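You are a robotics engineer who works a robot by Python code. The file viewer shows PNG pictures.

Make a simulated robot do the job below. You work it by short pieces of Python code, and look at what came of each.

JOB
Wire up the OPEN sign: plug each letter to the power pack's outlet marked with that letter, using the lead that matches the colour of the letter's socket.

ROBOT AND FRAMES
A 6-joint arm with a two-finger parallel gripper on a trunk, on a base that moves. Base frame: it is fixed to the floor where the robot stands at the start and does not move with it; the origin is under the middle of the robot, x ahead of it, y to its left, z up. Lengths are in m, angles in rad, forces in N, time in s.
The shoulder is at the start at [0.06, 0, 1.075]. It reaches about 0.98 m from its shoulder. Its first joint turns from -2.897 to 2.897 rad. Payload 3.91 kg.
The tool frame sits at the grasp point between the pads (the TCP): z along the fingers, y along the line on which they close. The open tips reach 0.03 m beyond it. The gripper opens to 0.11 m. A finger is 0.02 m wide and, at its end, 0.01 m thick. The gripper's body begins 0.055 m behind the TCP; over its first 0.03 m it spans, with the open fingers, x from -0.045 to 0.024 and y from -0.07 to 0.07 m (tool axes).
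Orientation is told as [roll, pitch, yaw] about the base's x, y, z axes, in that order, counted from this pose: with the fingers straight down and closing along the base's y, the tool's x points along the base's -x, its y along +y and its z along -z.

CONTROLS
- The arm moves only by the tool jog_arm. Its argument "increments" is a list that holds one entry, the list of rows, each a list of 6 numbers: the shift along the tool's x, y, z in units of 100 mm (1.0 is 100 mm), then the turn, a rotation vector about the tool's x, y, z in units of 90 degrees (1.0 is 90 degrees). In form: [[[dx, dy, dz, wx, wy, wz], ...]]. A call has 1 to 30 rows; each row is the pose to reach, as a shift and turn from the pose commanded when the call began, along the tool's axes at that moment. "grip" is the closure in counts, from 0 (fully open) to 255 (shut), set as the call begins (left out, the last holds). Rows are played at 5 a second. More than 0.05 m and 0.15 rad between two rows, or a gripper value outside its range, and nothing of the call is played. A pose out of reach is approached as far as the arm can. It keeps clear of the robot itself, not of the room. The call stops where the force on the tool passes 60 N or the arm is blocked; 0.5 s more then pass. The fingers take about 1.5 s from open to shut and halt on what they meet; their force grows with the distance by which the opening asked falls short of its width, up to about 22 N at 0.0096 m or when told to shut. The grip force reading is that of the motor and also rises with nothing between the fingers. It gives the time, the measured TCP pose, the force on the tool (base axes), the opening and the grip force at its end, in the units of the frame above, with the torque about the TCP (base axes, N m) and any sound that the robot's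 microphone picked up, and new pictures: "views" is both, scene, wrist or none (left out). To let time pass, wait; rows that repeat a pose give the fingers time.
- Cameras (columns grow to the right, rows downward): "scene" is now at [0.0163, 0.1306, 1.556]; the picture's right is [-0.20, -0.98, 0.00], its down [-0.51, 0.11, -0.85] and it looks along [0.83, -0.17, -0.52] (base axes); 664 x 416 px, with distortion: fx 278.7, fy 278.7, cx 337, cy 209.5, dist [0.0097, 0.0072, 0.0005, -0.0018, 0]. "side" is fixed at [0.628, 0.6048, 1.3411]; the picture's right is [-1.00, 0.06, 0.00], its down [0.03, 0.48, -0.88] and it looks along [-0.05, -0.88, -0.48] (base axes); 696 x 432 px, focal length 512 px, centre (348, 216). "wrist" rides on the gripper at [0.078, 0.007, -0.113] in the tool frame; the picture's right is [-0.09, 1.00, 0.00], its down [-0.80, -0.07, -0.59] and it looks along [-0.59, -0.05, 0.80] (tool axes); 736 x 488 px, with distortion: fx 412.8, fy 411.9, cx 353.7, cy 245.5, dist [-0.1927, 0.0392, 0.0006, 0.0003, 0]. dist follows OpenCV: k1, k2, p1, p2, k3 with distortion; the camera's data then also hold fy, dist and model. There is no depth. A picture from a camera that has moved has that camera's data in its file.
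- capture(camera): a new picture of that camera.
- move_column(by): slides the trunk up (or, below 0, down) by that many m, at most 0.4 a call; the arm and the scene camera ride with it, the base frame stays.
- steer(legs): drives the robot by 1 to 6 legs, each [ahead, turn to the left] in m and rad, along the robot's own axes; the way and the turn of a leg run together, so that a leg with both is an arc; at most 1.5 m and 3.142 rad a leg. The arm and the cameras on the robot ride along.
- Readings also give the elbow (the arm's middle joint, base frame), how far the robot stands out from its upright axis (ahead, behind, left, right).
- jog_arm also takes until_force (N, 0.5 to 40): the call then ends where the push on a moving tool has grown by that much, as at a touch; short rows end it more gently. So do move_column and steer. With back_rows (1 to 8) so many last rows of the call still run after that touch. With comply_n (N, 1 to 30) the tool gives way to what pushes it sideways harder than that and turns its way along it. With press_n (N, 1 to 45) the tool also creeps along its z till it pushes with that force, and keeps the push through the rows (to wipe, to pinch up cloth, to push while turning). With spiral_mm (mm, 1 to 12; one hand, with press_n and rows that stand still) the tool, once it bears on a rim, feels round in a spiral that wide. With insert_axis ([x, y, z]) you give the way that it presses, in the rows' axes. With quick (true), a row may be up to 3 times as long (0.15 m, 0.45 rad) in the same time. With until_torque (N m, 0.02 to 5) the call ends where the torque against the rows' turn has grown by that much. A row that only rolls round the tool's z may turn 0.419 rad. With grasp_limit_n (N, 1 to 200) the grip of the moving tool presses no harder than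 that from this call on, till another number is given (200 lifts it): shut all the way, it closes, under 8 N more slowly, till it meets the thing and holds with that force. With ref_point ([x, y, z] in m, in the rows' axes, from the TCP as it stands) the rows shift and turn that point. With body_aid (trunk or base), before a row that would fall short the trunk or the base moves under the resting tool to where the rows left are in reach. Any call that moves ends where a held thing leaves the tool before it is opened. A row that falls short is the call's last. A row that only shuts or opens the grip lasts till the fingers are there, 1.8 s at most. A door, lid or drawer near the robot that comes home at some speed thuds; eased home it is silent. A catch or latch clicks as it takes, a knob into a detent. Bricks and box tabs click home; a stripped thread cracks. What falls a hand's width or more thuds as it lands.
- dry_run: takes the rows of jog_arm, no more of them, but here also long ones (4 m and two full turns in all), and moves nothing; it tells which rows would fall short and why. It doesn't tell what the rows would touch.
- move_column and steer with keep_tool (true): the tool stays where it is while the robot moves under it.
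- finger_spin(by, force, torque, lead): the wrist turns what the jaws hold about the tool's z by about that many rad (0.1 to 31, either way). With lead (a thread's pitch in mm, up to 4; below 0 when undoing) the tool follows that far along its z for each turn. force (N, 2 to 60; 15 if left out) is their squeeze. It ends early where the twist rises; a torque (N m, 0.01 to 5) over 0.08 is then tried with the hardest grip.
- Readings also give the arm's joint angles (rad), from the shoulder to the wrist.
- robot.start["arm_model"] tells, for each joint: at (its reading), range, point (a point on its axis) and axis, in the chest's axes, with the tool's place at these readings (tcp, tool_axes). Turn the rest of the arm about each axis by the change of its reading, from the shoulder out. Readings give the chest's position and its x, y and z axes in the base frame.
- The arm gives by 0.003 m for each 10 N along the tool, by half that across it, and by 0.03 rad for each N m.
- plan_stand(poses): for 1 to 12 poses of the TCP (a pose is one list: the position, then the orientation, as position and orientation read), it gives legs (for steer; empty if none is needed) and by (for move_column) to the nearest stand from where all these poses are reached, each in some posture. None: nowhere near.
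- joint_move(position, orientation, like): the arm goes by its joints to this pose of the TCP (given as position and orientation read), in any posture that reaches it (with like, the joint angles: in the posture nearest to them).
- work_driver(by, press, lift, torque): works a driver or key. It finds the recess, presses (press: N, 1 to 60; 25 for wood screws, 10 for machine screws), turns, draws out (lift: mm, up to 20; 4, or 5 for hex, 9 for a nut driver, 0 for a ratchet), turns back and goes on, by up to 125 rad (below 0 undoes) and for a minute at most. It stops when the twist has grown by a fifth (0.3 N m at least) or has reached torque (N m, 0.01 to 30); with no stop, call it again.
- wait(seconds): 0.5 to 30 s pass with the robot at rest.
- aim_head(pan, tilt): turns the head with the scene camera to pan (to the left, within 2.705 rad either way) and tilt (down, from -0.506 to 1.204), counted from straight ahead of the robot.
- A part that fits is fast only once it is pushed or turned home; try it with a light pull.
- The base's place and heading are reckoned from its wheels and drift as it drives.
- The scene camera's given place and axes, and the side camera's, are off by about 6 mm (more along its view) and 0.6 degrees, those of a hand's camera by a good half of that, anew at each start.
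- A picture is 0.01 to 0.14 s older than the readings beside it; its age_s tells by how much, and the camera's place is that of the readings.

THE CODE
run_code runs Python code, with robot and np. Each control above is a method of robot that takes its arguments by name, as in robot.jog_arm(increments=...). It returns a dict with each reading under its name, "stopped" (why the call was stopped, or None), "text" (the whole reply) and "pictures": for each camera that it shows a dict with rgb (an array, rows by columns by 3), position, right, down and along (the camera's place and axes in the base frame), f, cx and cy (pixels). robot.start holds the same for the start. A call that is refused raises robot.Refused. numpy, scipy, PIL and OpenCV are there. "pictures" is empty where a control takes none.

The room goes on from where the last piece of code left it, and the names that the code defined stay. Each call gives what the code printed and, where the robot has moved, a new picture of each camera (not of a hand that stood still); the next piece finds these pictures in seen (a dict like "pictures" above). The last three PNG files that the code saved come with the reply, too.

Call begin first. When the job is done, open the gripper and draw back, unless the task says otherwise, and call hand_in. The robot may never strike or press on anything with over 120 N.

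Request:
begin()

```text
The code runs in /workdir/runs/start0.
clock: 0.0
position: [0.1736, -0.36, 1.0596]
orientation: [0.0, 0.001, 0.001]
ft_force: [-0.8, 0.6, -1.0]
ft_torque: [0.02, 0.03, -0.01]
width: 0.1095
finger_force: 0.0
joint angles: [1.265, 0.073, 0.0, 2.185, 0.0, 0.885, -1.265]
elbow: [0.0814, -0.0659, 1.4689]
trunk travel left (down, up): [-0.5, 0.11]
robot x, y, heading: [-0.0018, -0.0009, -0.004]
stands out: [0.26, 0.26, 0.263, 0.43]
chest position: [-0.0003, 0.0003, 1.0749]
chest axes: [[1.0, 0.0001, 0.0], [-0.0001, 1.0, 0.0], [0.0, 0.0, 1.0]]
head pan, tilt: [-0.206, 0.55]
at 0 s; pictures: scene, wrist, side
```

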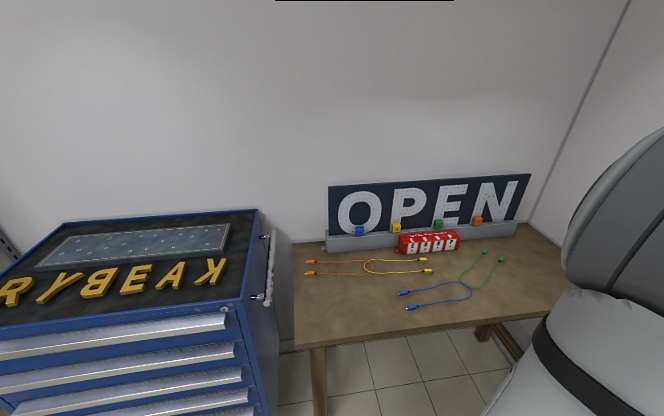

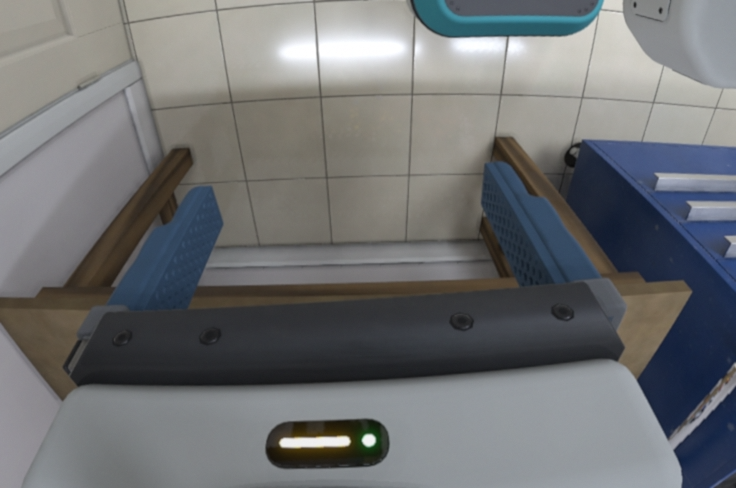

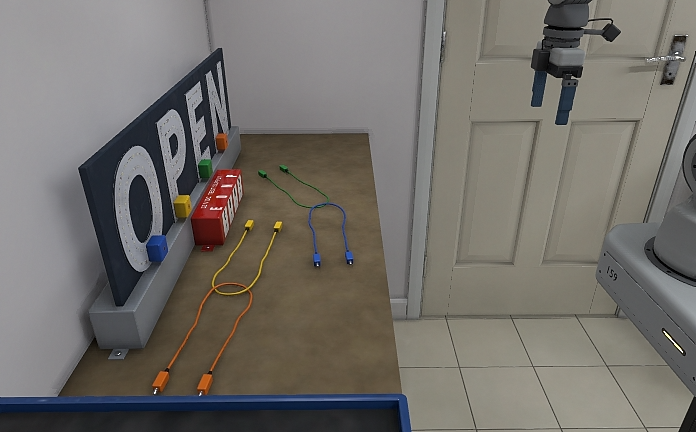

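```python
import pprint
s=robot.start
for k,v in s.items():
    if k!='pictures': print(k, ':', v)
for k,p in s['pictures'].items():
    print(k,{a:(b if a!='rgb' else b.shape) for a,b in p.items()})
from PIL import Image
import cv2
def crop(p,box,scale,name):
    im=Image.fromarray(p['rgb'] if isinstance(p,dict) else p).crop(box)
    im=im.resize((int(im.width*scale),int(im.height*scale)),Image.BICUBIC); im.save(name)
crop(s['pictures']['scene'],(290,160,560,350),4,'a.png')
crop(s['pictures']['side'],(80,100,410,410),3.5,'b.png')
print([m for m in dir(robot) if not m.startswith('_')])
```

```text
stopped : None
text : clock: 0.0
position: [0.1736, -0.36, 1.0596]
orientation: [0.0, 0.001, 0.001]
ft_force: [-0.8, 0.6, -1.0]
ft_torque: [0.02, 0.03, -0.01]
width: 0.1095
finger_force: 0.0
joint angles: [1.265, 0.073, 0.0, 2.185, 0.0, 0.885, -1.265]
elbow: [0.0814, -0.0659, 1.4689]
trunk travel left (down, up): [-0.5, 0.11]
robot x, y, heading: [-0.0018, -0.0009, -0.004]
stands out: [0.26, 0.26, 0.263, 0.43]
chest position: [-0.0003, 0.0003, 1.0749]
chest axes: [[1.0, 0.0001, 0.0], [-0.0001, 1.0, 0.0], [0.0, 0.0, 1.0]]
head pan, tilt: [-0.206, 0.55]
clock : 0.0
position : [0.1736, -0.36, 1.0596]
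orientation : [0.0, 0.001, 0.001]
ft_force : [-0.8, 0.6, -1.0]
ft_torque : [0.02, 0.03, -0.01]
width : 0.1095
finger_force : 0.0
joint angles : [1.265, 0.073, 0.0, 2.185, 0.0, 0.885, -1.265]
elbow : [0.0814, -0.0659, 1.4689]
trunk travel left (down, up) : [-0.5, 0.11]
robot x, y, heading : [-0.0018, -0.0009, -0.004]
stands out : [0.26, 0.26, 0.263, 0.43]
chest position : [-0.0003, 0.0003, 1.0749]
chest axes : [[1.0, 0.0001, 0.0], [-0.0001, 1.0, 0.0], [0.0, 0.0, 1.0]]
head pan, tilt : [-0.206, 0.55]
arm_model : {'at': [1.26554, 0.07278, 0.0, 2.18445, -0.00017, 0.88436, -1.26554], 'range': [[-2.86234, 2.86234], [-1.46608, 2.05949], [0.0, 0.0], [0.03491, 2.56563], [-2.86234, 2.86234], [-2.00713, 2.00713], [-3.00197, 3.00197]], 'point': [[0.06, 0.0, -0.1598], [0.06, 0.0, 0.0002], [0.0626, -0.0083, 0.1198], [0.0801, -0.0637, 0.3963], [0.1148, -0.1739, 0.3505], [0.1733, -0.3595, 0.1911], [0.1733, -0.3595, 0.1211]], 'axis': [[0.0, 0.0, -1.0], [0.9538, 0.3006, 0.0], [0.0, 0.0, 0.0], [0.9538, 0.3006, 0.0], [0.2325, -0.7377, -0.6338], [0.9537, 0.3007, -0.0001], [-0.0001, 0.0, -1.0]], 'slides': [False, False, False, False, False, False, False], 'tcp': [0.1733, -0.3595, -0.0139], 'tool_axes': [[-1.0, -0.0001, 0.0001], [-0.0001, 1.0, 0.0], [-0.0001, 0.0, -1.0]]}
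scene {'position': array([0.0163, 0.1306, 1.556 ]), 'right': array([-0.2045, -0.9789,  0.    ]), 'down': array([-0.5115,  0.1069, -0.8526]), 'along': array([ 0.8346, -0.1743, -0.5225]), 'f': 278.7, 'cx': 337.0, 'cy': 209.5, 'fy': 278.7, 'dist': array([ 0.0097,  0.0072,  0.0005, -0.0018,  0.    ]), 'model': 'radial', 'age_s': 0.027, 'rgb': (416, 664, 3)}
wrist {'position': array([ 0.0944, -0.3519,  1.1737]), 'right': array([ 8.810e-02,  9.961e-01, -6.000e-04]), 'down': array([ 0.8002, -0.0705,  0.5955]), 'along': array([ 0.5931, -0.053 , -0.8033]), 'f': 412.8, 'cx': 353.7, 'cy': 245.5, 'fy': 411.9, 'dist': array([-0.1927,  0.0392,  0.0006,  0.0003,  0.    ]), 'model': 'radial', 'age_s': 0.043, 'rgb': (488, 736, 3)}
side {'position': array([0.628 , 0.6048, 1.3411]), 'right': array([-0.9981,  0.062 ,  0.    ]), 'down': array([ 0.0296,  0.4769, -0.8785]), 'along': array([-0.0545, -0.8768, -0.4778]), 'f': 511.5, 'cx': 348.0, 'cy': 216.0, 'age_s': 0.062, 'rgb': (432, 696, 3)}
['Refused', 'start']
at 0 s; pictures: a.png, b.png
```

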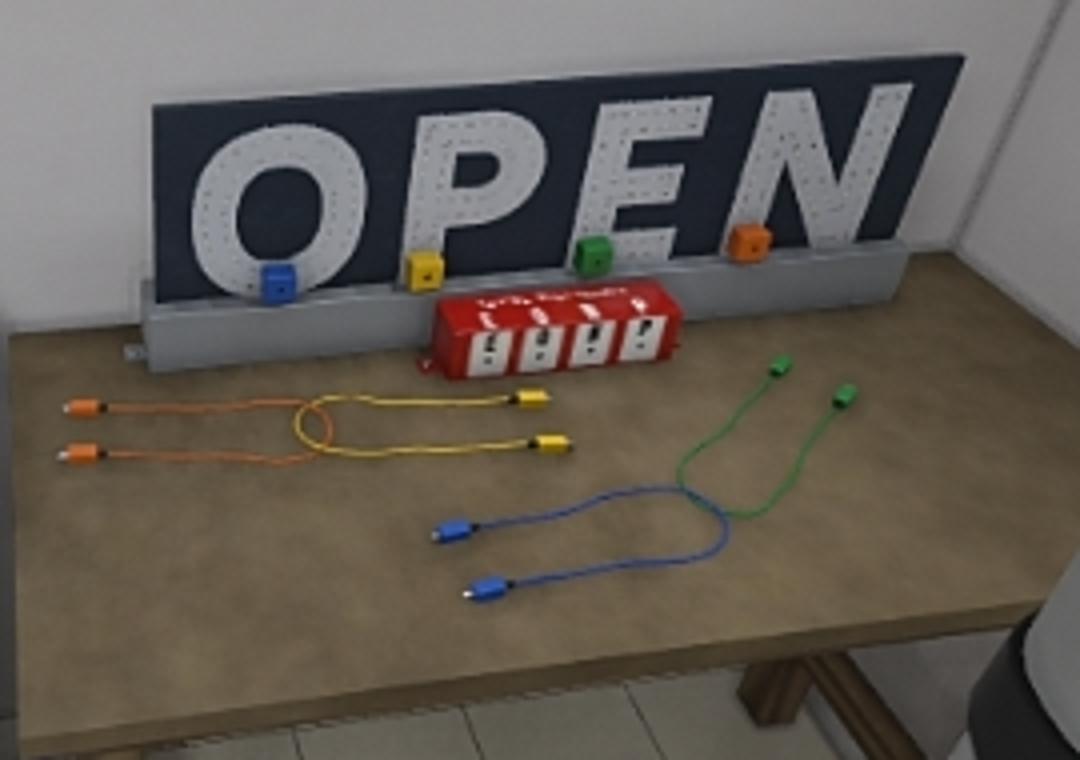

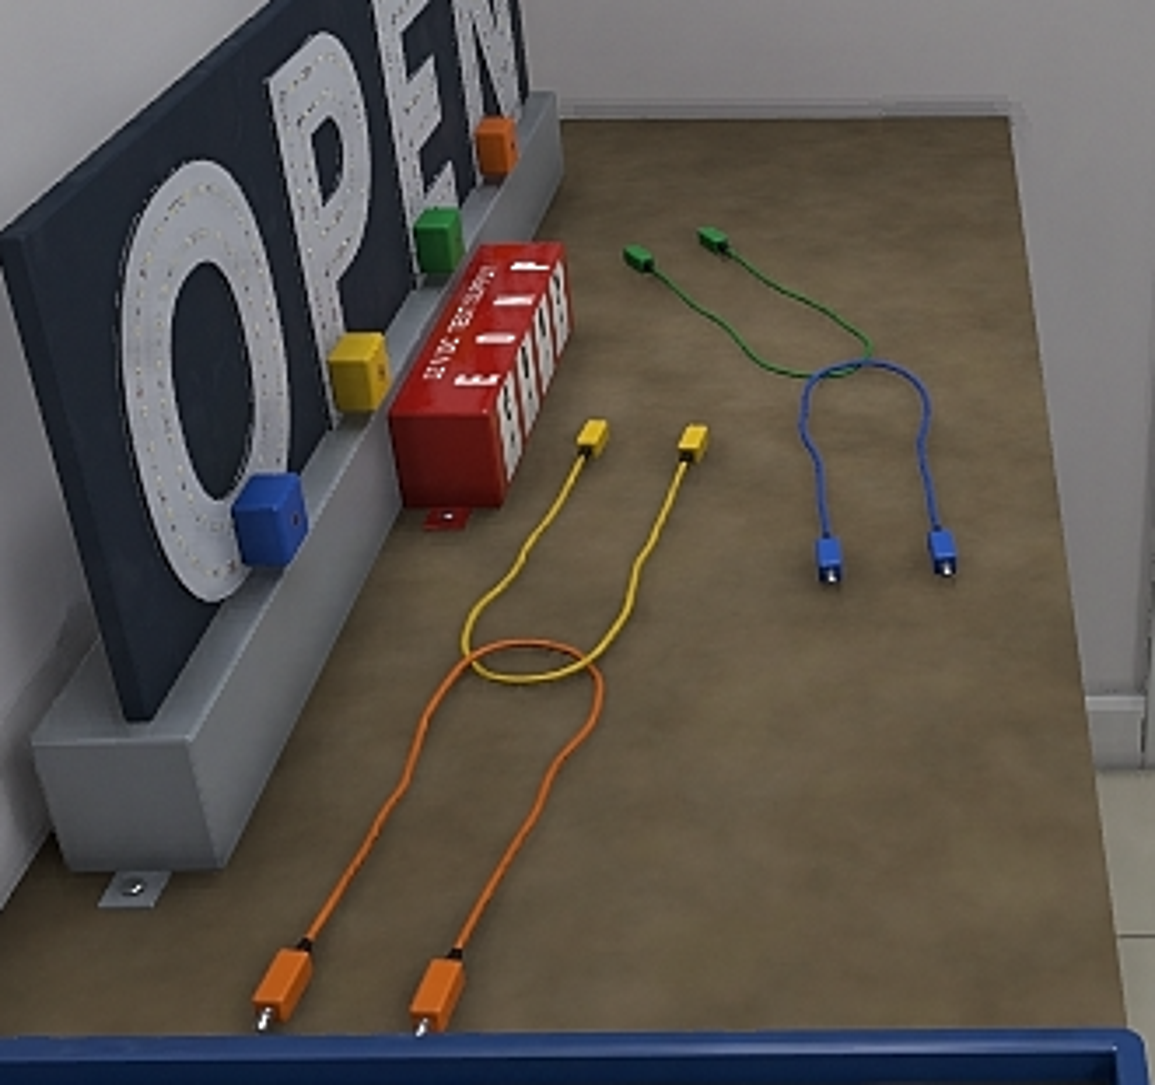

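```python
from scipy.spatial.transform import Rotation as Rot
def Kd(p):
    K=np.array([[p['f'],0,p['cx']],[0,p.get('fy',p['f']),p['cy']],[0,0,1.]])
    return K,np.array(p.get('dist',np.zeros(5)),float)
def Rc(p): return np.array([p['right'],p['down'],p['along']],float).T
def ray(p,uv):
    K,d=Kd(p)
    n=cv2.undistortPointsIter(np.array([[uv]],float),K,d,None,None,(3,100,1e-9))[0,0]
    v=Rc(p)@np.array([n[0],n[1],1.]); return np.array(p['position'],float),v/np.linalg.norm(v)
def proj(p,X):
    K,d=Kd(p); X=np.atleast_2d(np.array(X,float))
    c=(X-np.array(p['position']))@Rc(p)
    return cv2.projectPoints(c,np.zeros(3),np.zeros(3),K,d)[0][:,0,:]
def tri(*obs):
    A=np.zeros((3,3));b=np.zeros(3);rs=[ray(p,uv) for p,uv in obs]
    for o,v in rs:
        M=np.eye(3)-np.outer(v,v);A+=M;b+=M@o
    X=np.linalg.solve(A,b)
    return X,[round(float(np.linalg.norm(np.cross(X-o,v))),4) for o,v in rs]
def onz(p,uv,z):
    o,v=ray(p,uv); return o+v*(z-o[2])/v[2]
np.set_printoptions(precision=4,suppress=True)
sc=s['pictures']['scene'];sd=s['pictures']['side']
A=lambda u,v:(290+u/4-.5,160+v/4-.5); B=lambda u,v:(80+u/3.5-.5,100+v/3.5-.5)
pts={'blue sock':((280,290),(297,518)),'yel sock':((427,274),(382,372)),'green sock':((596,259),(459,240)),'or sock':((751,245),(513,146)),
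'or1':((84,407),(283,983)),'or2':((82,453),(438,992)),'ye1':((532,398),(592,436)),'ye2':((552,443),(693,441)),'bl1':((453,530),(828,555)),'bl2':((489,587),(942,549)),
'gr1':((780,366),(638,258)),'gr2':((846,396),(712,239)),'pack tl front':((455,333),(496,414)),'pack bl front':((450,379),(503,505)),'pack tr front':((683,310),(563,243)),'base tl':((146,316),(190,742)),'base bl':((152,372),(226,866)),'sign top':((153,106),(22,236)),'sign top r':((964,56),None)}
for k,(a,b) in pts.items():
    if b: print(k,*tri((sc,A(*a)),(sd,B(*b))))
```

```text
blue sock [ 0.8927 -0.1451  0.8853] [0.0029, 0.0029]
yel sock [ 0.8856 -0.3003  0.8856] [0.0046, 0.0046]
green sock [ 0.8747 -0.485   0.886 ] [0.0045, 0.0045]
or sock [ 0.8659 -0.6618  0.8852] [0.0047, 0.0047]
or1 [0.8623 0.0633 0.7935] [0.0033, 0.0033]
or2 [0.7984 0.0732 0.7943] [0.003, 0.003]
ye1 [ 0.7861 -0.3845  0.7914] [0.0023, 0.0023]
ye2 [ 0.7225 -0.3736  0.7917] [0.0022, 0.0022]
bl1 [ 0.6393 -0.2357  0.7935] [0.0019, 0.0019]
bl2 [ 0.5758 -0.2404  0.7926] [0.0026, 0.0026]
gr1 [ 0.7815 -0.6652  0.7894] [0.0023, 0.0023]
gr2 [ 0.7271 -0.7013  0.7884] [0.0025, 0.0025]
pack tl front [ 0.8285 -0.3111  0.851 ] [0.0046, 0.0046]
pack bl front [ 0.8326 -0.3157  0.7868] [0.0044, 0.0044]
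pack tr front [ 0.8205 -0.5616  0.8486] [0.0035, 0.0035]
base tl [ 0.9078 -0.009   0.8611] [0.004, 0.004]
base bl [ 0.9079 -0.0139  0.7872] [0.0035, 0.0035]
sign top [ 0.9292 -0.0247  1.0859] [0.0045, 0.0045]
at 0 s; pictures: none, as the robot has not moved
```

```python
for uv in [(295,345),(550,311),(293,243),(528,223)]: print('scene',uv,onz(sc,uv,0.785))
for uv in [(401,394),(369,133),(58,394)]: print('side',uv,onz(sd,uv,0.785))
for uv in [(430,318),(690,316)]: print('door',onz(sd,uv,0))
r1=robot.aim_head(pan=-1.3,tilt=0.9); Image.fromarray(r1['pictures']['scene']['rgb']).save('a.png')
r2=robot.aim_head(pan=0.0,tilt=1.1); Image.fromarray(r2['pictures']['scene']['rgb']).save('b.png')
print(r2['text'])
```

```text
scene (295, 345) [0.5254 0.1503 0.785 ]
scene (550, 311) [ 0.4757 -0.6858  0.785 ]
scene (293, 243) [1.0101 0.1218 0.785 ]
scene (528, 223) [ 0.9334 -1.0166  0.785 ]
side (401, 394) [0.5232 0.1048 0.785 ]
side (369, 133) [ 0.4617 -0.9738  0.785 ]
side (58, 394) [0.9983 0.0753 0.785 ]
door [ 0.1996 -0.9802  0.    ]
door [-0.8504 -0.9274  0.    ]
clock: 3.6
position: [0.1736, -0.36, 1.0596]
orientation: [0.0, 0.001, 0.001]
ft_force: [-0.6, -0.7, -1.2]
ft_torque: [-0.03, -0.01, -0.03]
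width: 0.1095
finger_force: 0.1
joint angles: [1.265, 0.073, 0.0, 2.185, 0.0, 0.885, -1.265]
elbow: [0.0814, -0.0659, 1.4689]
trunk travel left (down, up): [-0.5, 0.11]
robot x, y, heading: [-0.0018, -0.0009, -0.004]
stands out: [0.26, 0.26, 0.263, 0.43]
chest position: [-0.0003, 0.0003, 1.0749]
chest axes: [[1.0, 0.0001, 0.0], [-0.0001, 1.0, 0.0], [0.0, 0.0, 1.0]]
head pan, tilt: [0.0, 1.1]
at 4 s; pictures: scene, wrist, side, a.png, b.png
```

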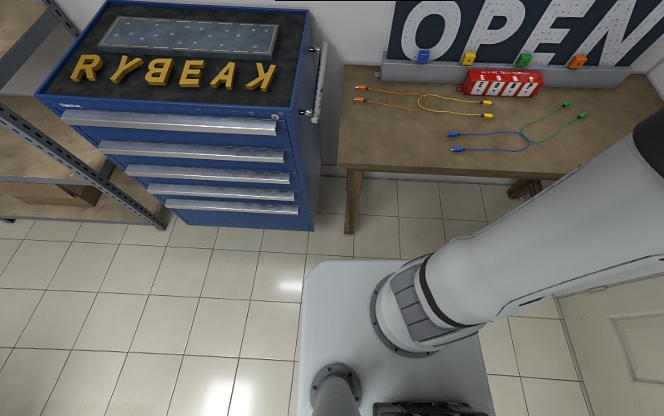

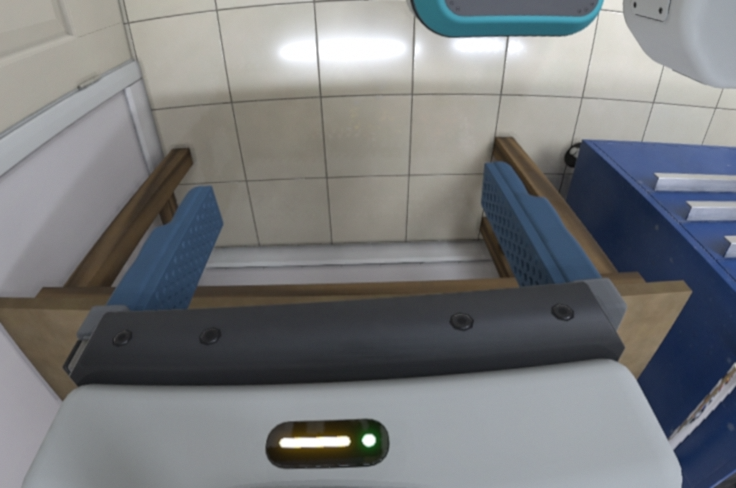

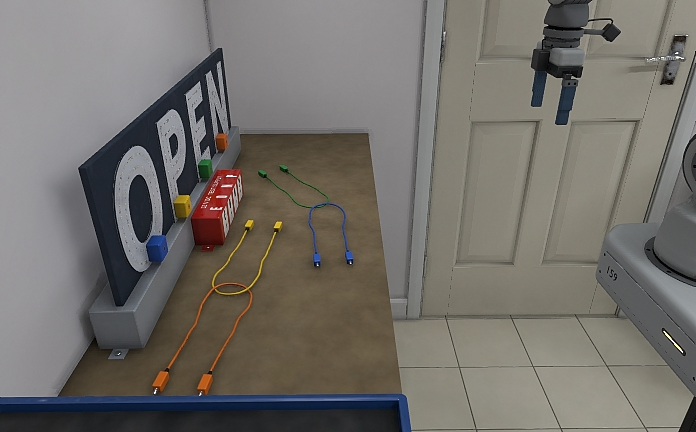

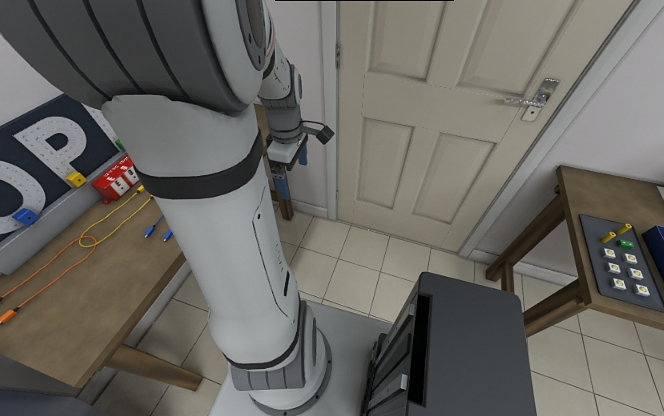

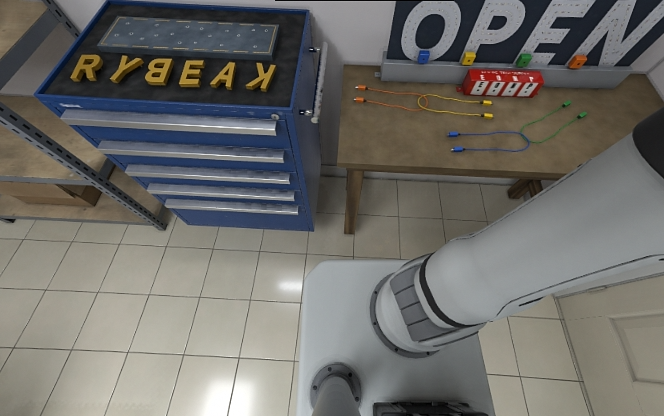

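```python
a=np.arctan2(-0.33,0.14)
r=robot.steer(legs=[[0,float(a)],[float(np.hypot(.33,.14)),0],[0,float(-a-0.058)]])
print(r['text'])
r=robot.aim_head(pan=-0.1,tilt=0.75)
```

```text
clock: 12.6
position: [0.3141, -0.6797, 1.0615]
orientation: [-0.001, 0.002, -0.04]
ft_force: [-0.2, -0.3, -0.4]
ft_torque: [0.0, -0.03, -0.01]
width: 0.1095
finger_force: 0.1
joint angles: [1.265, 0.07, 0.0, 2.187, -0.002, 0.881, -1.264]
elbow: [0.2346, -0.3789, 1.4691]
trunk travel left (down, up): [-0.5, 0.11]
robot x, y, heading: [0.1562, -0.3142, -0.041]
stands out: [0.26, 0.26, 0.263, 0.429]
chest position: [0.1566, -0.3134, 1.0739]
chest axes: [[0.9992, -0.039, -0.0001], [0.039, 0.9992, -0.0001], [0.0001, 0.0001, 1.0]]
head pan, tilt: [0.0, 1.1]
at 14 s; pictures: scene, wrist, side
```

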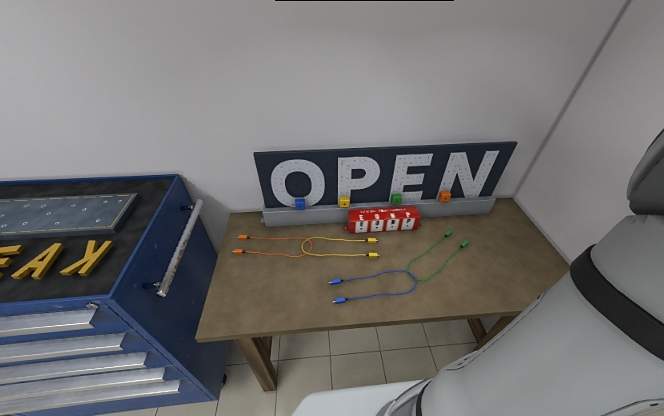

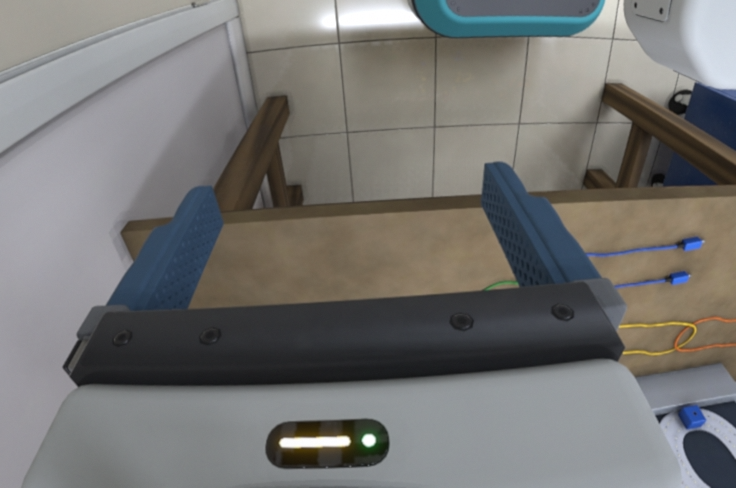

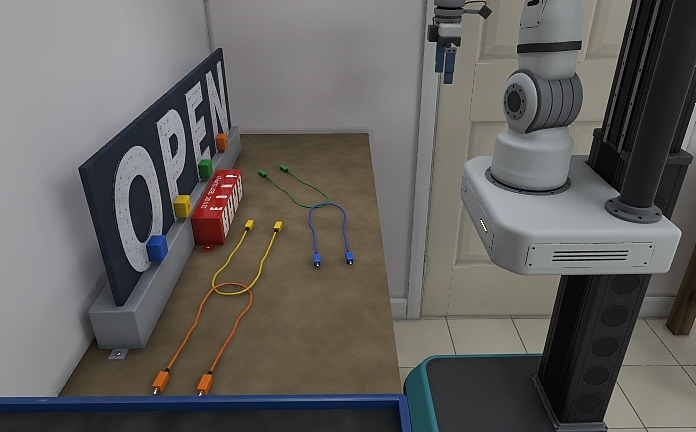

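```python
R0=np.diag([-1.,1,-1])
def o2R(o): return Rot.from_euler('xyz',o).as_matrix()@R0
def R2o(R): return Rot.from_matrix(R@R0.T).as_euler('xyz')
def RT(yaw,tilt,roll=0):  # degrees; tilt>0: fingers lean forward
    return o2R(np.radians([roll,-tilt,yaw]))
S={'r':r}
def upd(r):
    S['r']=r; return r
def pose():
    r=S['r']; return np.array(r['position'],float),o2R(r['orientation'])
def brief(r=None):
    r=r or S['r']
    print('t',r['clock'],'p',r['position'],'o',np.round(np.degrees(r['orientation']),1),'F',r['ft_force'],'w',r['width'],'ff',r['finger_force'],'q',r['joint angles'],'stop',r['stopped'])
    for l in r['text'].split('\n'):
        if not any(l.startswith(k) for k in ['clock','position','orientation','ft_','width','finger_force','joint angles','elbow','trunk travel','robot x','stands out','chest','head pan']): print('   >>',l)
def mkrows(wps,step=0.03,astep=0.12,base=None):
    p0,Ra=base or pose(); rows=[]; pc,Rcur=p0,Ra
    for p,R in wps:
        p=np.array(p,float); R=Rcur if R is None else R
        rv=Rot.from_matrix(Rcur.T@R).as_rotvec()
        n=max(1,int(np.ceil(max(np.linalg.norm(p-pc)/step,np.linalg.norm(rv)/astep))))
        for i in range(1,n+1):
            pi=pc+(p-pc)*i/n; Ri=Rcur@Rot.from_rotvec(rv*i/n).as_matrix()
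            rows.append((pi,Ri))
        pc,Rcur=p,R
    return rows
def rel(rows,base):
    p0,Ra=base
    return [[float(x) for x in np.r_[Ra.T@(p-p0)*10,Rot.from_matrix(Ra.T@R).as_rotvec()/(np.pi/2)]] for p,R in rows]
def path(wps,step=0.03,astep=0.12,**kw):
    rows=mkrows(wps,step,astep)
    while rows:
        ch,rows=rows[:30],rows[30:]
        r=upd(robot.jog_arm(increments=[rel(ch,pose())],**kw))
        if r['stopped']: print('STOPPED',r['stopped']); break
    return r
def go(p,R=None,**kw): return path([(p,R)],**kw)
def dry(wps):
    rows=mkrows(wps,0.1,0.3)
    return robot.dry_run(increments=[rel(rows,pose())])['text']
PICS=[]
def snap(cam='wrist'):
    r=robot.capture(camera=cam); p=r['pictures'][cam]
    p['tcp'],p['R']=pose(); p['width']=S['r']['width']; PICS.append(p); print('pic',len(PICS)-1,cam); return p
print(dry([((0.45,-0.6,1.05),RT(-3,10)),((0.62,-0.44,0.93),RT(-3,20))]))
r=path([((0.45,-0.6,1.05),RT(-3,10)),((0.62,-0.44,0.93),RT(-3,20))]); brief()
r=robot.capture(camera='wrist'); print(r.keys()); print(r['text'])
p=snap()
```

```text
every row is in reach
t 17.4 p [0.6231, -0.4423, 0.9296] o [ -0.4 -19.8  -2.5] F [0.1, 0.0, 0.1] w 0.1095 ff 0.2 q [0.305, 0.33, 0.0, 2.368, 0.728, 0.143, -1.005] stop None
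   >> joints allow a turn about the tool's z of: [4.014, -2.094]
dict_keys(['stopped', 'text', 'taken', 'pictures'])
taken
pic 0 wrist
at 17 s; pictures: scene, wrist, side
```

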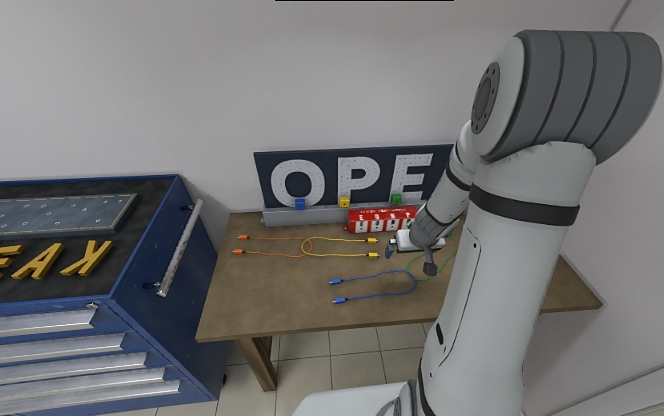

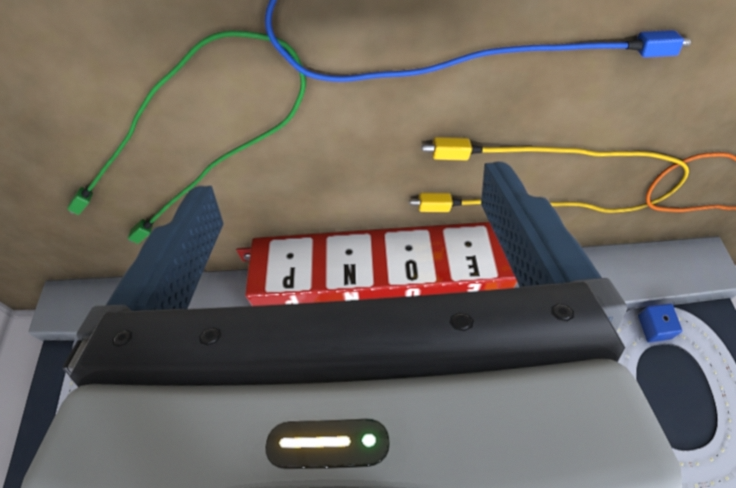

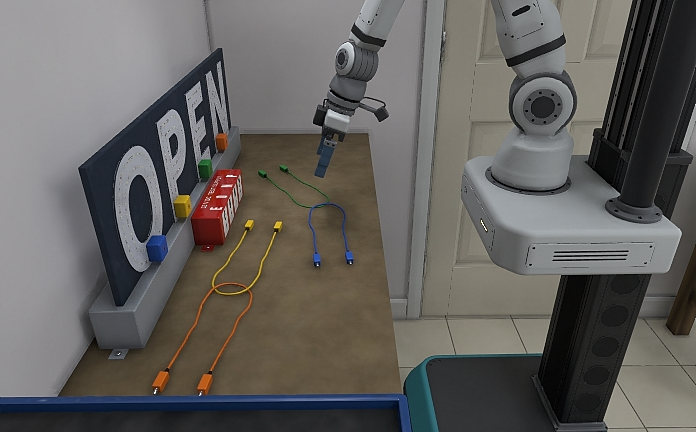

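```python
from scipy.optimize import least_squares
am=robot.start['arm_model']; JI=[0,1,3,4,5,6]
q_at=np.array(am['at']);AP=np.array(am['point']);AX=np.array(am['axis']);RG=np.array(am['range'])
def fk(q,chest=None,dz=0):
    r=S['r']; cp=np.array(r['chest position'])+[0,0,dz]; cR=np.array(r['chest axes']).T
    R=np.eye(3);t=np.zeros(3);P=[]
    for i in JI:
        P.append(cp+cR@(R@AP[i]+t))
        Ri=Rot.from_rotvec(AX[i]/np.linalg.norm(AX[i])*(q[i]-q_at[i])).as_matrix()
        t=t+R@(AP[i]-Ri@AP[i]); R=R@Ri
    return cp+cR@(R@np.array(am['tcp'])+t), cR@R@np.array(am['tool_axes']).T, P
print(fk(S['r']['joint angles'])[0],R2o(fk(S['r']['joint angles'])[1]),S['r']['orientation'])
def ik(p,R,q0=None,dz=0):
    q0=np.array(q0 if q0 is not None else [0,0.6,0,1.6,0,0.6,0],float)
    def f(x):
        q=np.zeros(7);q[JI]=x;a,b,_=fk(q,dz=dz)
        return np.r_[a-p,0.3*Rot.from_matrix(b@R.T).as_rotvec()]
    o=least_squares(f,np.clip(q0[JI],RG[JI,0]+1e-3,RG[JI,1]-1e-3),bounds=(RG[JI,0],RG[JI,1]))
    return o.x,np.linalg.norm(o.fun)
T={'O':((0.87,-0.145,0.905),-3),'P':((0.86,-0.3,0.905),-3),'N':((0.84,-0.66,0.905),-3),'packE':((0.80,-0.35,0.83),-3),'packP':((0.79,-0.52,0.83),-3),'prepack':((0.72,-0.40,0.86),-3),
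'or1':((0.86,0.063,0.815),87),'ye1':((0.786,-0.385,0.815),-93),'bl2':((0.575,-0.24,0.815),87),'gr':((0.78,-0.665,0.815),-55),'mid':((0.62,-0.35,0.815),-3),'midup':((0.62,-0.35,1.0),-3)}
for dz in [-0.1,-0.2,-0.3]:
  for tilt in [15,25]:
    print('dz',dz,'tilt',tilt)
    for k,(p_,y) in T.items():
        q,e=ik(np.array(p_),RT(y,tilt),dz=dz); print('  ',k,np.round(q,2),round(e,4))
p=PICS[0]
crop(p,(620,130,736,230),8,'a.png');crop(p,(230,10,350,110),8,'b.png')
```

```text
[ 0.6239 -0.4409  0.9297] [-0.0063 -0.3491 -0.0445] [-0.007, -0.346, -0.044]
dz -0.1 tilt 15
   O [-0.32  0.7   1.4  -0.12  0.8   0.41] 0.0
   P [-0.07  0.62  1.54 -0.03  0.72  0.11] 0.0
   N [ 0.5   0.8   1.21  0.15  0.91 -0.57] 0.0
   packE [ 0.02  0.61  1.82  0.    0.46 -0.01] 0.0
   packP [ 0.33  0.66  1.72  0.16  0.52 -0.45] 0.0
   prepack [ 0.14  0.42  2.05  0.08  0.41 -0.2 ] 0.0
   or1 [-0.51  1.06  0.95  0.27  1.02 -1.18] 0.0
   ye1 [-0.01  0.71  1.67 -0.37  0.81  1.86] 0.0
   bl2 [-0.1   0.35  2.38  0.62  0.46 -2.02] 0.0
   gr [ 0.48  0.79  1.5  -0.19  0.62  0.58] 0.0
   mid [ 0.05  0.34  2.39  0.07  0.15 -0.1 ] 0.0
   midup [ 0.05 -0.03  2.2   0.01  0.71 -0.05] 0.0
dz -0.1 tilt 25
   O [-0.34  0.64  1.54 -0.28  0.56  0.56] 0.0
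   P [-0.08  0.56  1.68 -0.08  0.46  0.16] 0.0
   N [ 0.53  0.74  1.36  0.33  0.68 -0.73] 0.0
   packE [ 0.02  0.57  1.94  0.02  0.2  -0.02] 0.0
   packP [ 0.35  0.62  1.84  0.48  0.3  -0.77] 0.0
   prepack [ 0.15  0.39  2.16  0.34  0.17 -0.46] 0.0
   or1 [-0.47  1.03  1.06  0.49  0.91 -1.37] 0.0
   ye1 [-0.07  0.73  1.66 -0.58  0.87  2.06] 0.0
   bl2 [-0.01  0.38  2.39  0.92  0.56 -2.38] 0.0
   gr [ 0.46  0.75  1.62 -0.49  0.42  0.88] 0.0
   mid [ 0.05  0.33  2.49 -0.15 -0.12  0.11] 0.0
   midup [ 0.05 -0.1   2.31  0.04  0.5  -0.07] 0.0
dz -0.2 tilt 15
   O [-0.32  0.61  1.27 -0.1   1.02  0.38] 0.0
   P [-0.07  0.52  1.42 -0.03  0.94  0.1 ] 0.0
   N [ 0.5   0.73  1.06  0.13  1.12 -0.53] 0.0
   packE [ 0.02  0.46  1.75  0.    0.68 -0.01] 0.0
   packP [ 0.33  0.52  1.65  0.12  0.73 -0.4 ] 0.0
   prepack [ 0.14  0.26  1.96  0.05  0.66 -0.16] 0.0
   or1 [-0.51  0.97  0.86  0.24  1.19 -1.12] 0.0
   ye1 [-0.01  0.57  1.61 -0.31  1.    1.77] 0.0
   bl2 [-0.1   0.12  2.31  0.4   0.73 -1.75] 0.0
   gr [ 0.48  0.66  1.44 -0.15  0.81  0.53] 0.0
   mid [ 0.05  0.11  2.32  0.02  0.45 -0.06] 0.0
   midup [ 0.05 -0.12  2.01  0.01  1.   -0.04] 0.0
dz -0.2 tilt 25
   O [-0.34  0.54  1.43 -0.21  0.77  0.47] 0.0
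   P [-0.08  0.45  1.57 -0.06  0.69  0.13] 0.0
   N [ 0.53  0.65  1.24  0.27  0.89 -0.64] 0.0
   packE [ 0.02  0.4   1.87  0.01  0.43 -0.01] 0.0
   packP [ 0.35  0.46  1.78  0.29  0.51 -0.56] 0.0
   prepack [ 0.15  0.21  2.07  0.14  0.43 -0.25] 0.0
   or1 [-0.47  0.92  0.99  0.44  1.07 -1.27] 0.0
   ye1 [-0.07  0.58  1.61 -0.51  1.04  1.94] 0.0
   bl2 [-0.01  0.14  2.33  0.65  0.78 -2.04] 0.0
   gr [ 0.46  0.61  1.57 -0.34  0.59  0.71] 0.0
   mid [ 0.05  0.06  2.42  0.08  0.22 -0.12] 0.0
   midup [ 0.05 -0.2   2.11  0.02  0.79 -0.05] 0.0
dz -0.3 tilt 15
   O [-0.32  0.59  1.04 -0.09  1.27  0.35] 0.0
   P [-0.07  0.48  1.21 -0.02  1.19  0.09] 0.0
   N [ 0.5   0.74  0.77  0.12  1.4  -0.49] 0.0
   packE [ 0.02  0.36  1.61  0.    0.91 -0.01] 0.0
   packP [ 0.33  0.42  1.51  0.1   0.96 -0.36] 0.0
   prepack [ 0.14  0.16  1.8   0.04  0.92 -0.15] 0.0
   or1 [-0.51  0.96  0.61  0.23  1.45 -1.06] 0.0
   ye1 [-0.01  0.47  1.48 -0.28  1.21  1.7 ] 0.0
   bl2 [-0.1  -0.04  2.16  0.31  1.01 -1.62] 0.0
   gr [ 0.48  0.58  1.3  -0.13  1.03  0.49] 0.0
   mid [ 0.05 -0.05  2.18  0.01  0.75 -0.05] 0.0
   midup [ 0.05 -0.14  1.75  0.01  1.27 -0.04] 0.0
dz -0.3 tilt 25
   O [-0.34  0.49  1.23 -0.17  1.01  0.41] 0.0
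   P [-0.08  0.39  1.39 -0.05  0.93  0.11] 0.0
   N [ 0.53  0.62  1.01  0.23  1.13 -0.57] 0.0
   packE [ 0.02  0.29  1.75  0.    0.67 -0.01] 0.0
   packP [ 0.35  0.35  1.65  0.21  0.74 -0.46] 0.0
   prepack [ 0.15  0.09  1.92  0.09  0.7  -0.19] 0.0
   or1 [-0.47  0.87  0.8   0.4   1.28 -1.17] 0.0
   ye1 [-0.07  0.48  1.49 -0.46  1.24  1.82] 0.0
   bl2 [-0.01 -0.03  2.19  0.51  1.03 -1.83] 0.0
   gr [ 0.46  0.51  1.45 -0.26  0.81  0.61] 0.0
   mid [ 0.05 -0.12  2.28  0.03  0.54 -0.07] 0.0
   midup [ 0.05 -0.23  1.86  0.02  1.07 -0.05] 0.0
at 17 s; pictures: a.png, b.png
```

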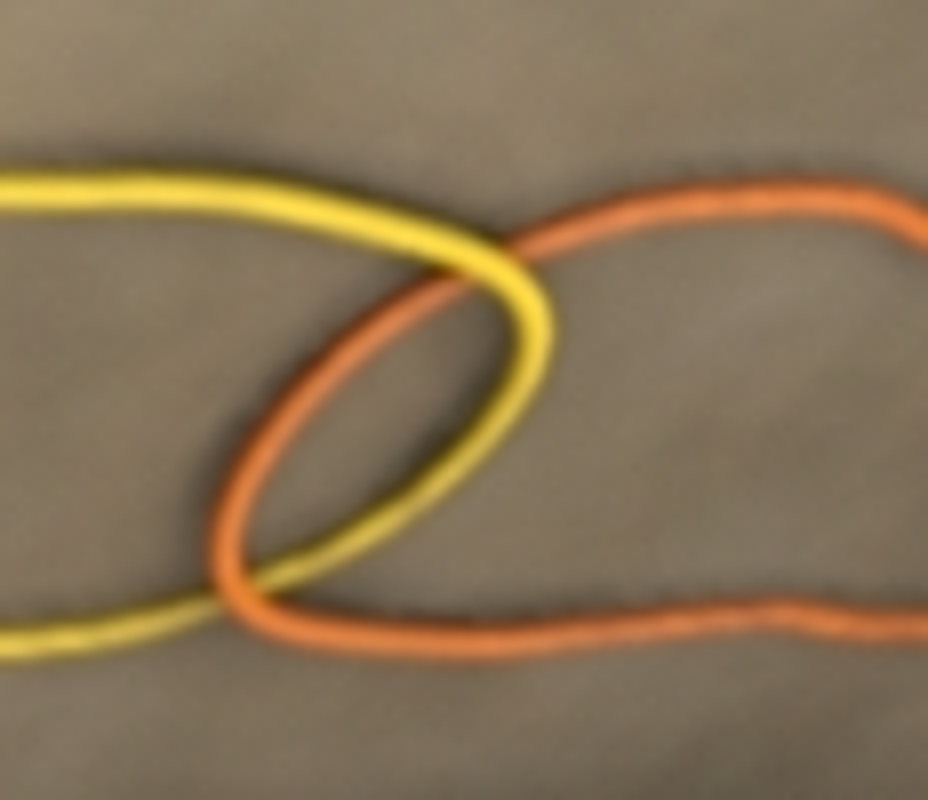

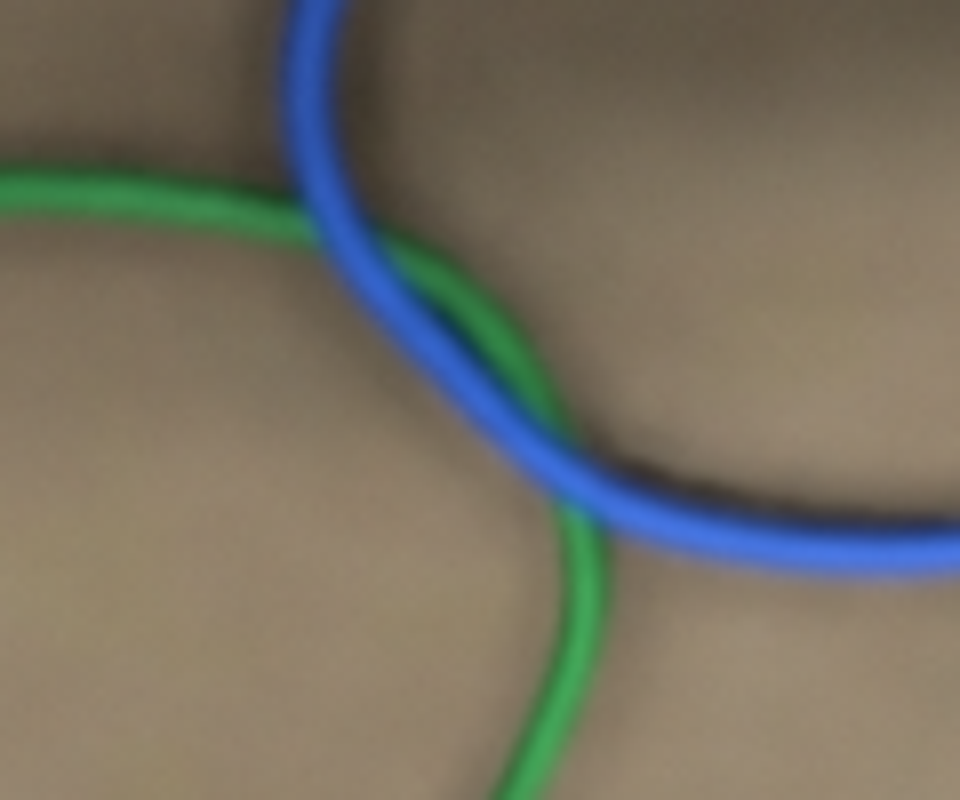

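```python
r=upd(robot.move_column(by=-0.22,keep_tool=True)); brief(); print(r['chest position'],r['elbow'])
views=[((0.73,-0.44,0.875),RT(-3,25)),((0.73,-0.38,0.875),RT(-28,25)),((0.72,-0.51,0.875),RT(22,25))]
for v in views:
    go(*v); brief(); snap()
for i,n in zip([1,2,3],'abc'): Image.fromarray(PICS[i]['rgb']).save(n+'.png')
```

```text
t 21.2 p [0.6223, -0.4406, 0.9303] o [ -0.4 -19.8  -2.5] F [-0.2, 0.5, 0.4] w 0.1095 ff 0.0 q [0.305, -0.066, 0.0, 2.11, 0.138, 0.766, -0.382] stop None
[0.1554, -0.3137, 0.858] [0.2273, -0.3215, 1.2577]
t 22.7 p [0.7305, -0.4393, 0.8751] o [  0.2 -25.2  -3.1] F [0.3, 0.1, 0.0] w 0.1095 ff 0.0 q [0.23, 0.208, 0.0, 1.97, 0.185, 0.543, -0.354] stop None
   >> joints allow a turn about the tool's z of: [3.316, -2.618]
pic 1 wrist
t 24.1 p [0.7286, -0.3805, 0.8748] o [  0.1 -25.3 -28.5] F [0.4, 0.1, 0.1] w 0.1095 ff 0.0 q [0.012, 0.19, 0.0, 1.995, -0.34, 0.583, 0.696] stop None
   >> joints allow a turn about the tool's z of: [2.269, -3.665]
pic 2 wrist
t 26.1 p [0.7227, -0.5118, 0.8762] o [  0.2 -25.2  22.1] F [0.6, -0.4, -0.6] w 0.1095 ff 0.0 q [0.452, 0.295, 0.0, 1.848, 0.49, 0.775, -1.196] stop None
   >> joints allow a turn about the tool's z of: [4.189, -1.745]
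pic 3 wrist
at 26 s; pictures: scene, wrist, side, a.png, b.png, c.png
```

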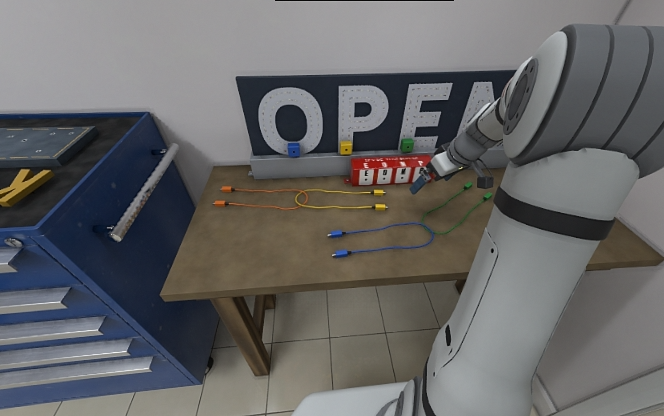

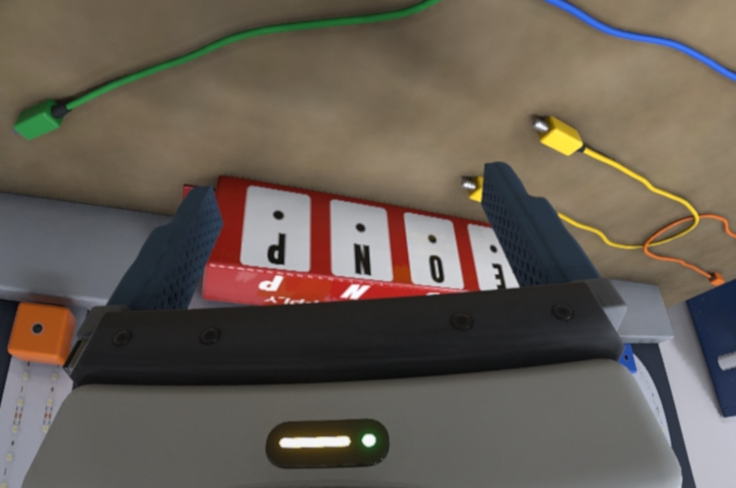

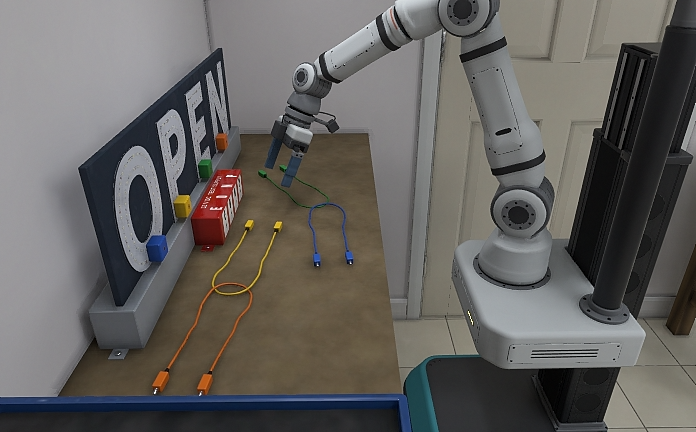

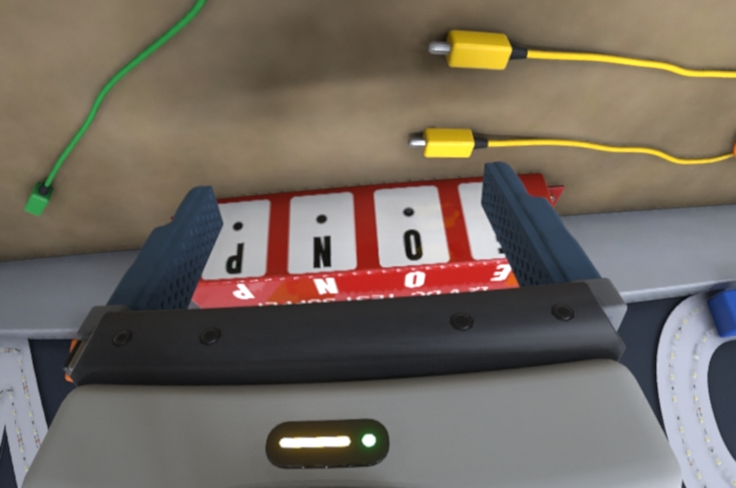

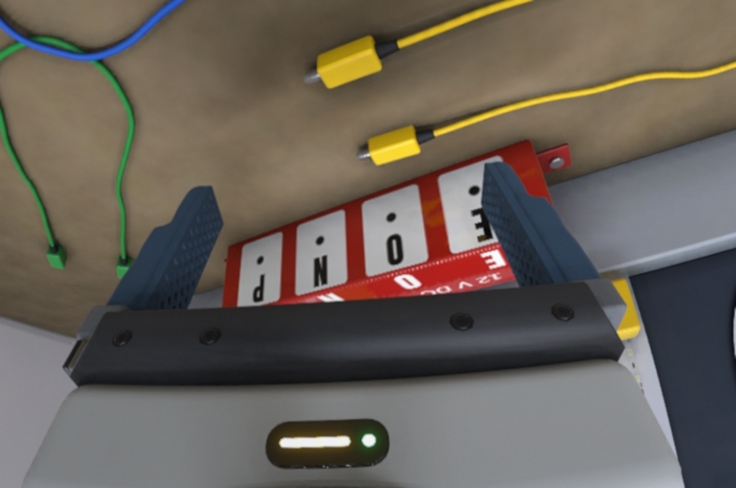

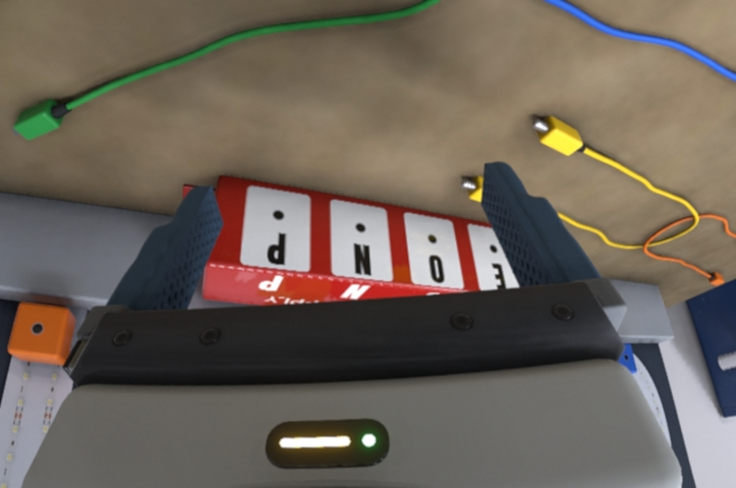

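```python
views=[((0.74,-0.42,0.85),RT(-3,45)),((0.76,-0.45,0.91),RT(-3,10))]
for v in views:
    go(*v); snap()
L0={'N':(0.866,-0.662),'E':(0.875,-0.485),'P':(0.886,-0.300),'O':(0.893,-0.145)}
go((0.75,-0.5,0.95),RT(-3,25))
for k,(x,y) in L0.items():
    for dy,yaw,tilt,dz in [(-0.035,17,30,0.05),(0.035,-25,22,0.06)]:
        go((x-0.105,y+dy,0.885+dz),RT(yaw,tilt)); snap()
brief()
def sheet(ims,cols,name,sc=1):
    ims=[Image.fromarray(i['rgb']) if isinstance(i,dict) else i for i in ims]
    w,h=ims[0].size; w=int(w*sc);h=int(h*sc); rows=(len(ims)+cols-1)//cols
    out=Image.new('RGB',(w*cols,h*rows))
    for i,m in enumerate(ims): out.paste(m.resize((w,h),Image.BICUBIC),((i%cols)*w,(i//cols)*h))
    out.save(name)
sheet(PICS[4:8],2,'a.png');sheet(PICS[8:14],2,'b.png')
```

```text
pic 4 wrist
pic 5 wrist
pic 6 wrist
pic 7 wrist
pic 8 wrist
pic 9 wrist
pic 10 wrist
pic 11 wrist
pic 12 wrist
pic 13 wrist
t 45.4 p [0.7895, -0.1128, 0.9434] o [  0.5 -22.3 -25.1] F [-0.1, 0.0, -0.2] w 0.1095 ff 0.0 q [-0.478, 0.398, 0.0, 1.484, -0.342, 1.025, 1.021] stop None
   >> joints allow a turn about the tool's z of: [1.92, -4.014]
at 45 s; pictures: scene, wrist, side, a.png, b.png
```

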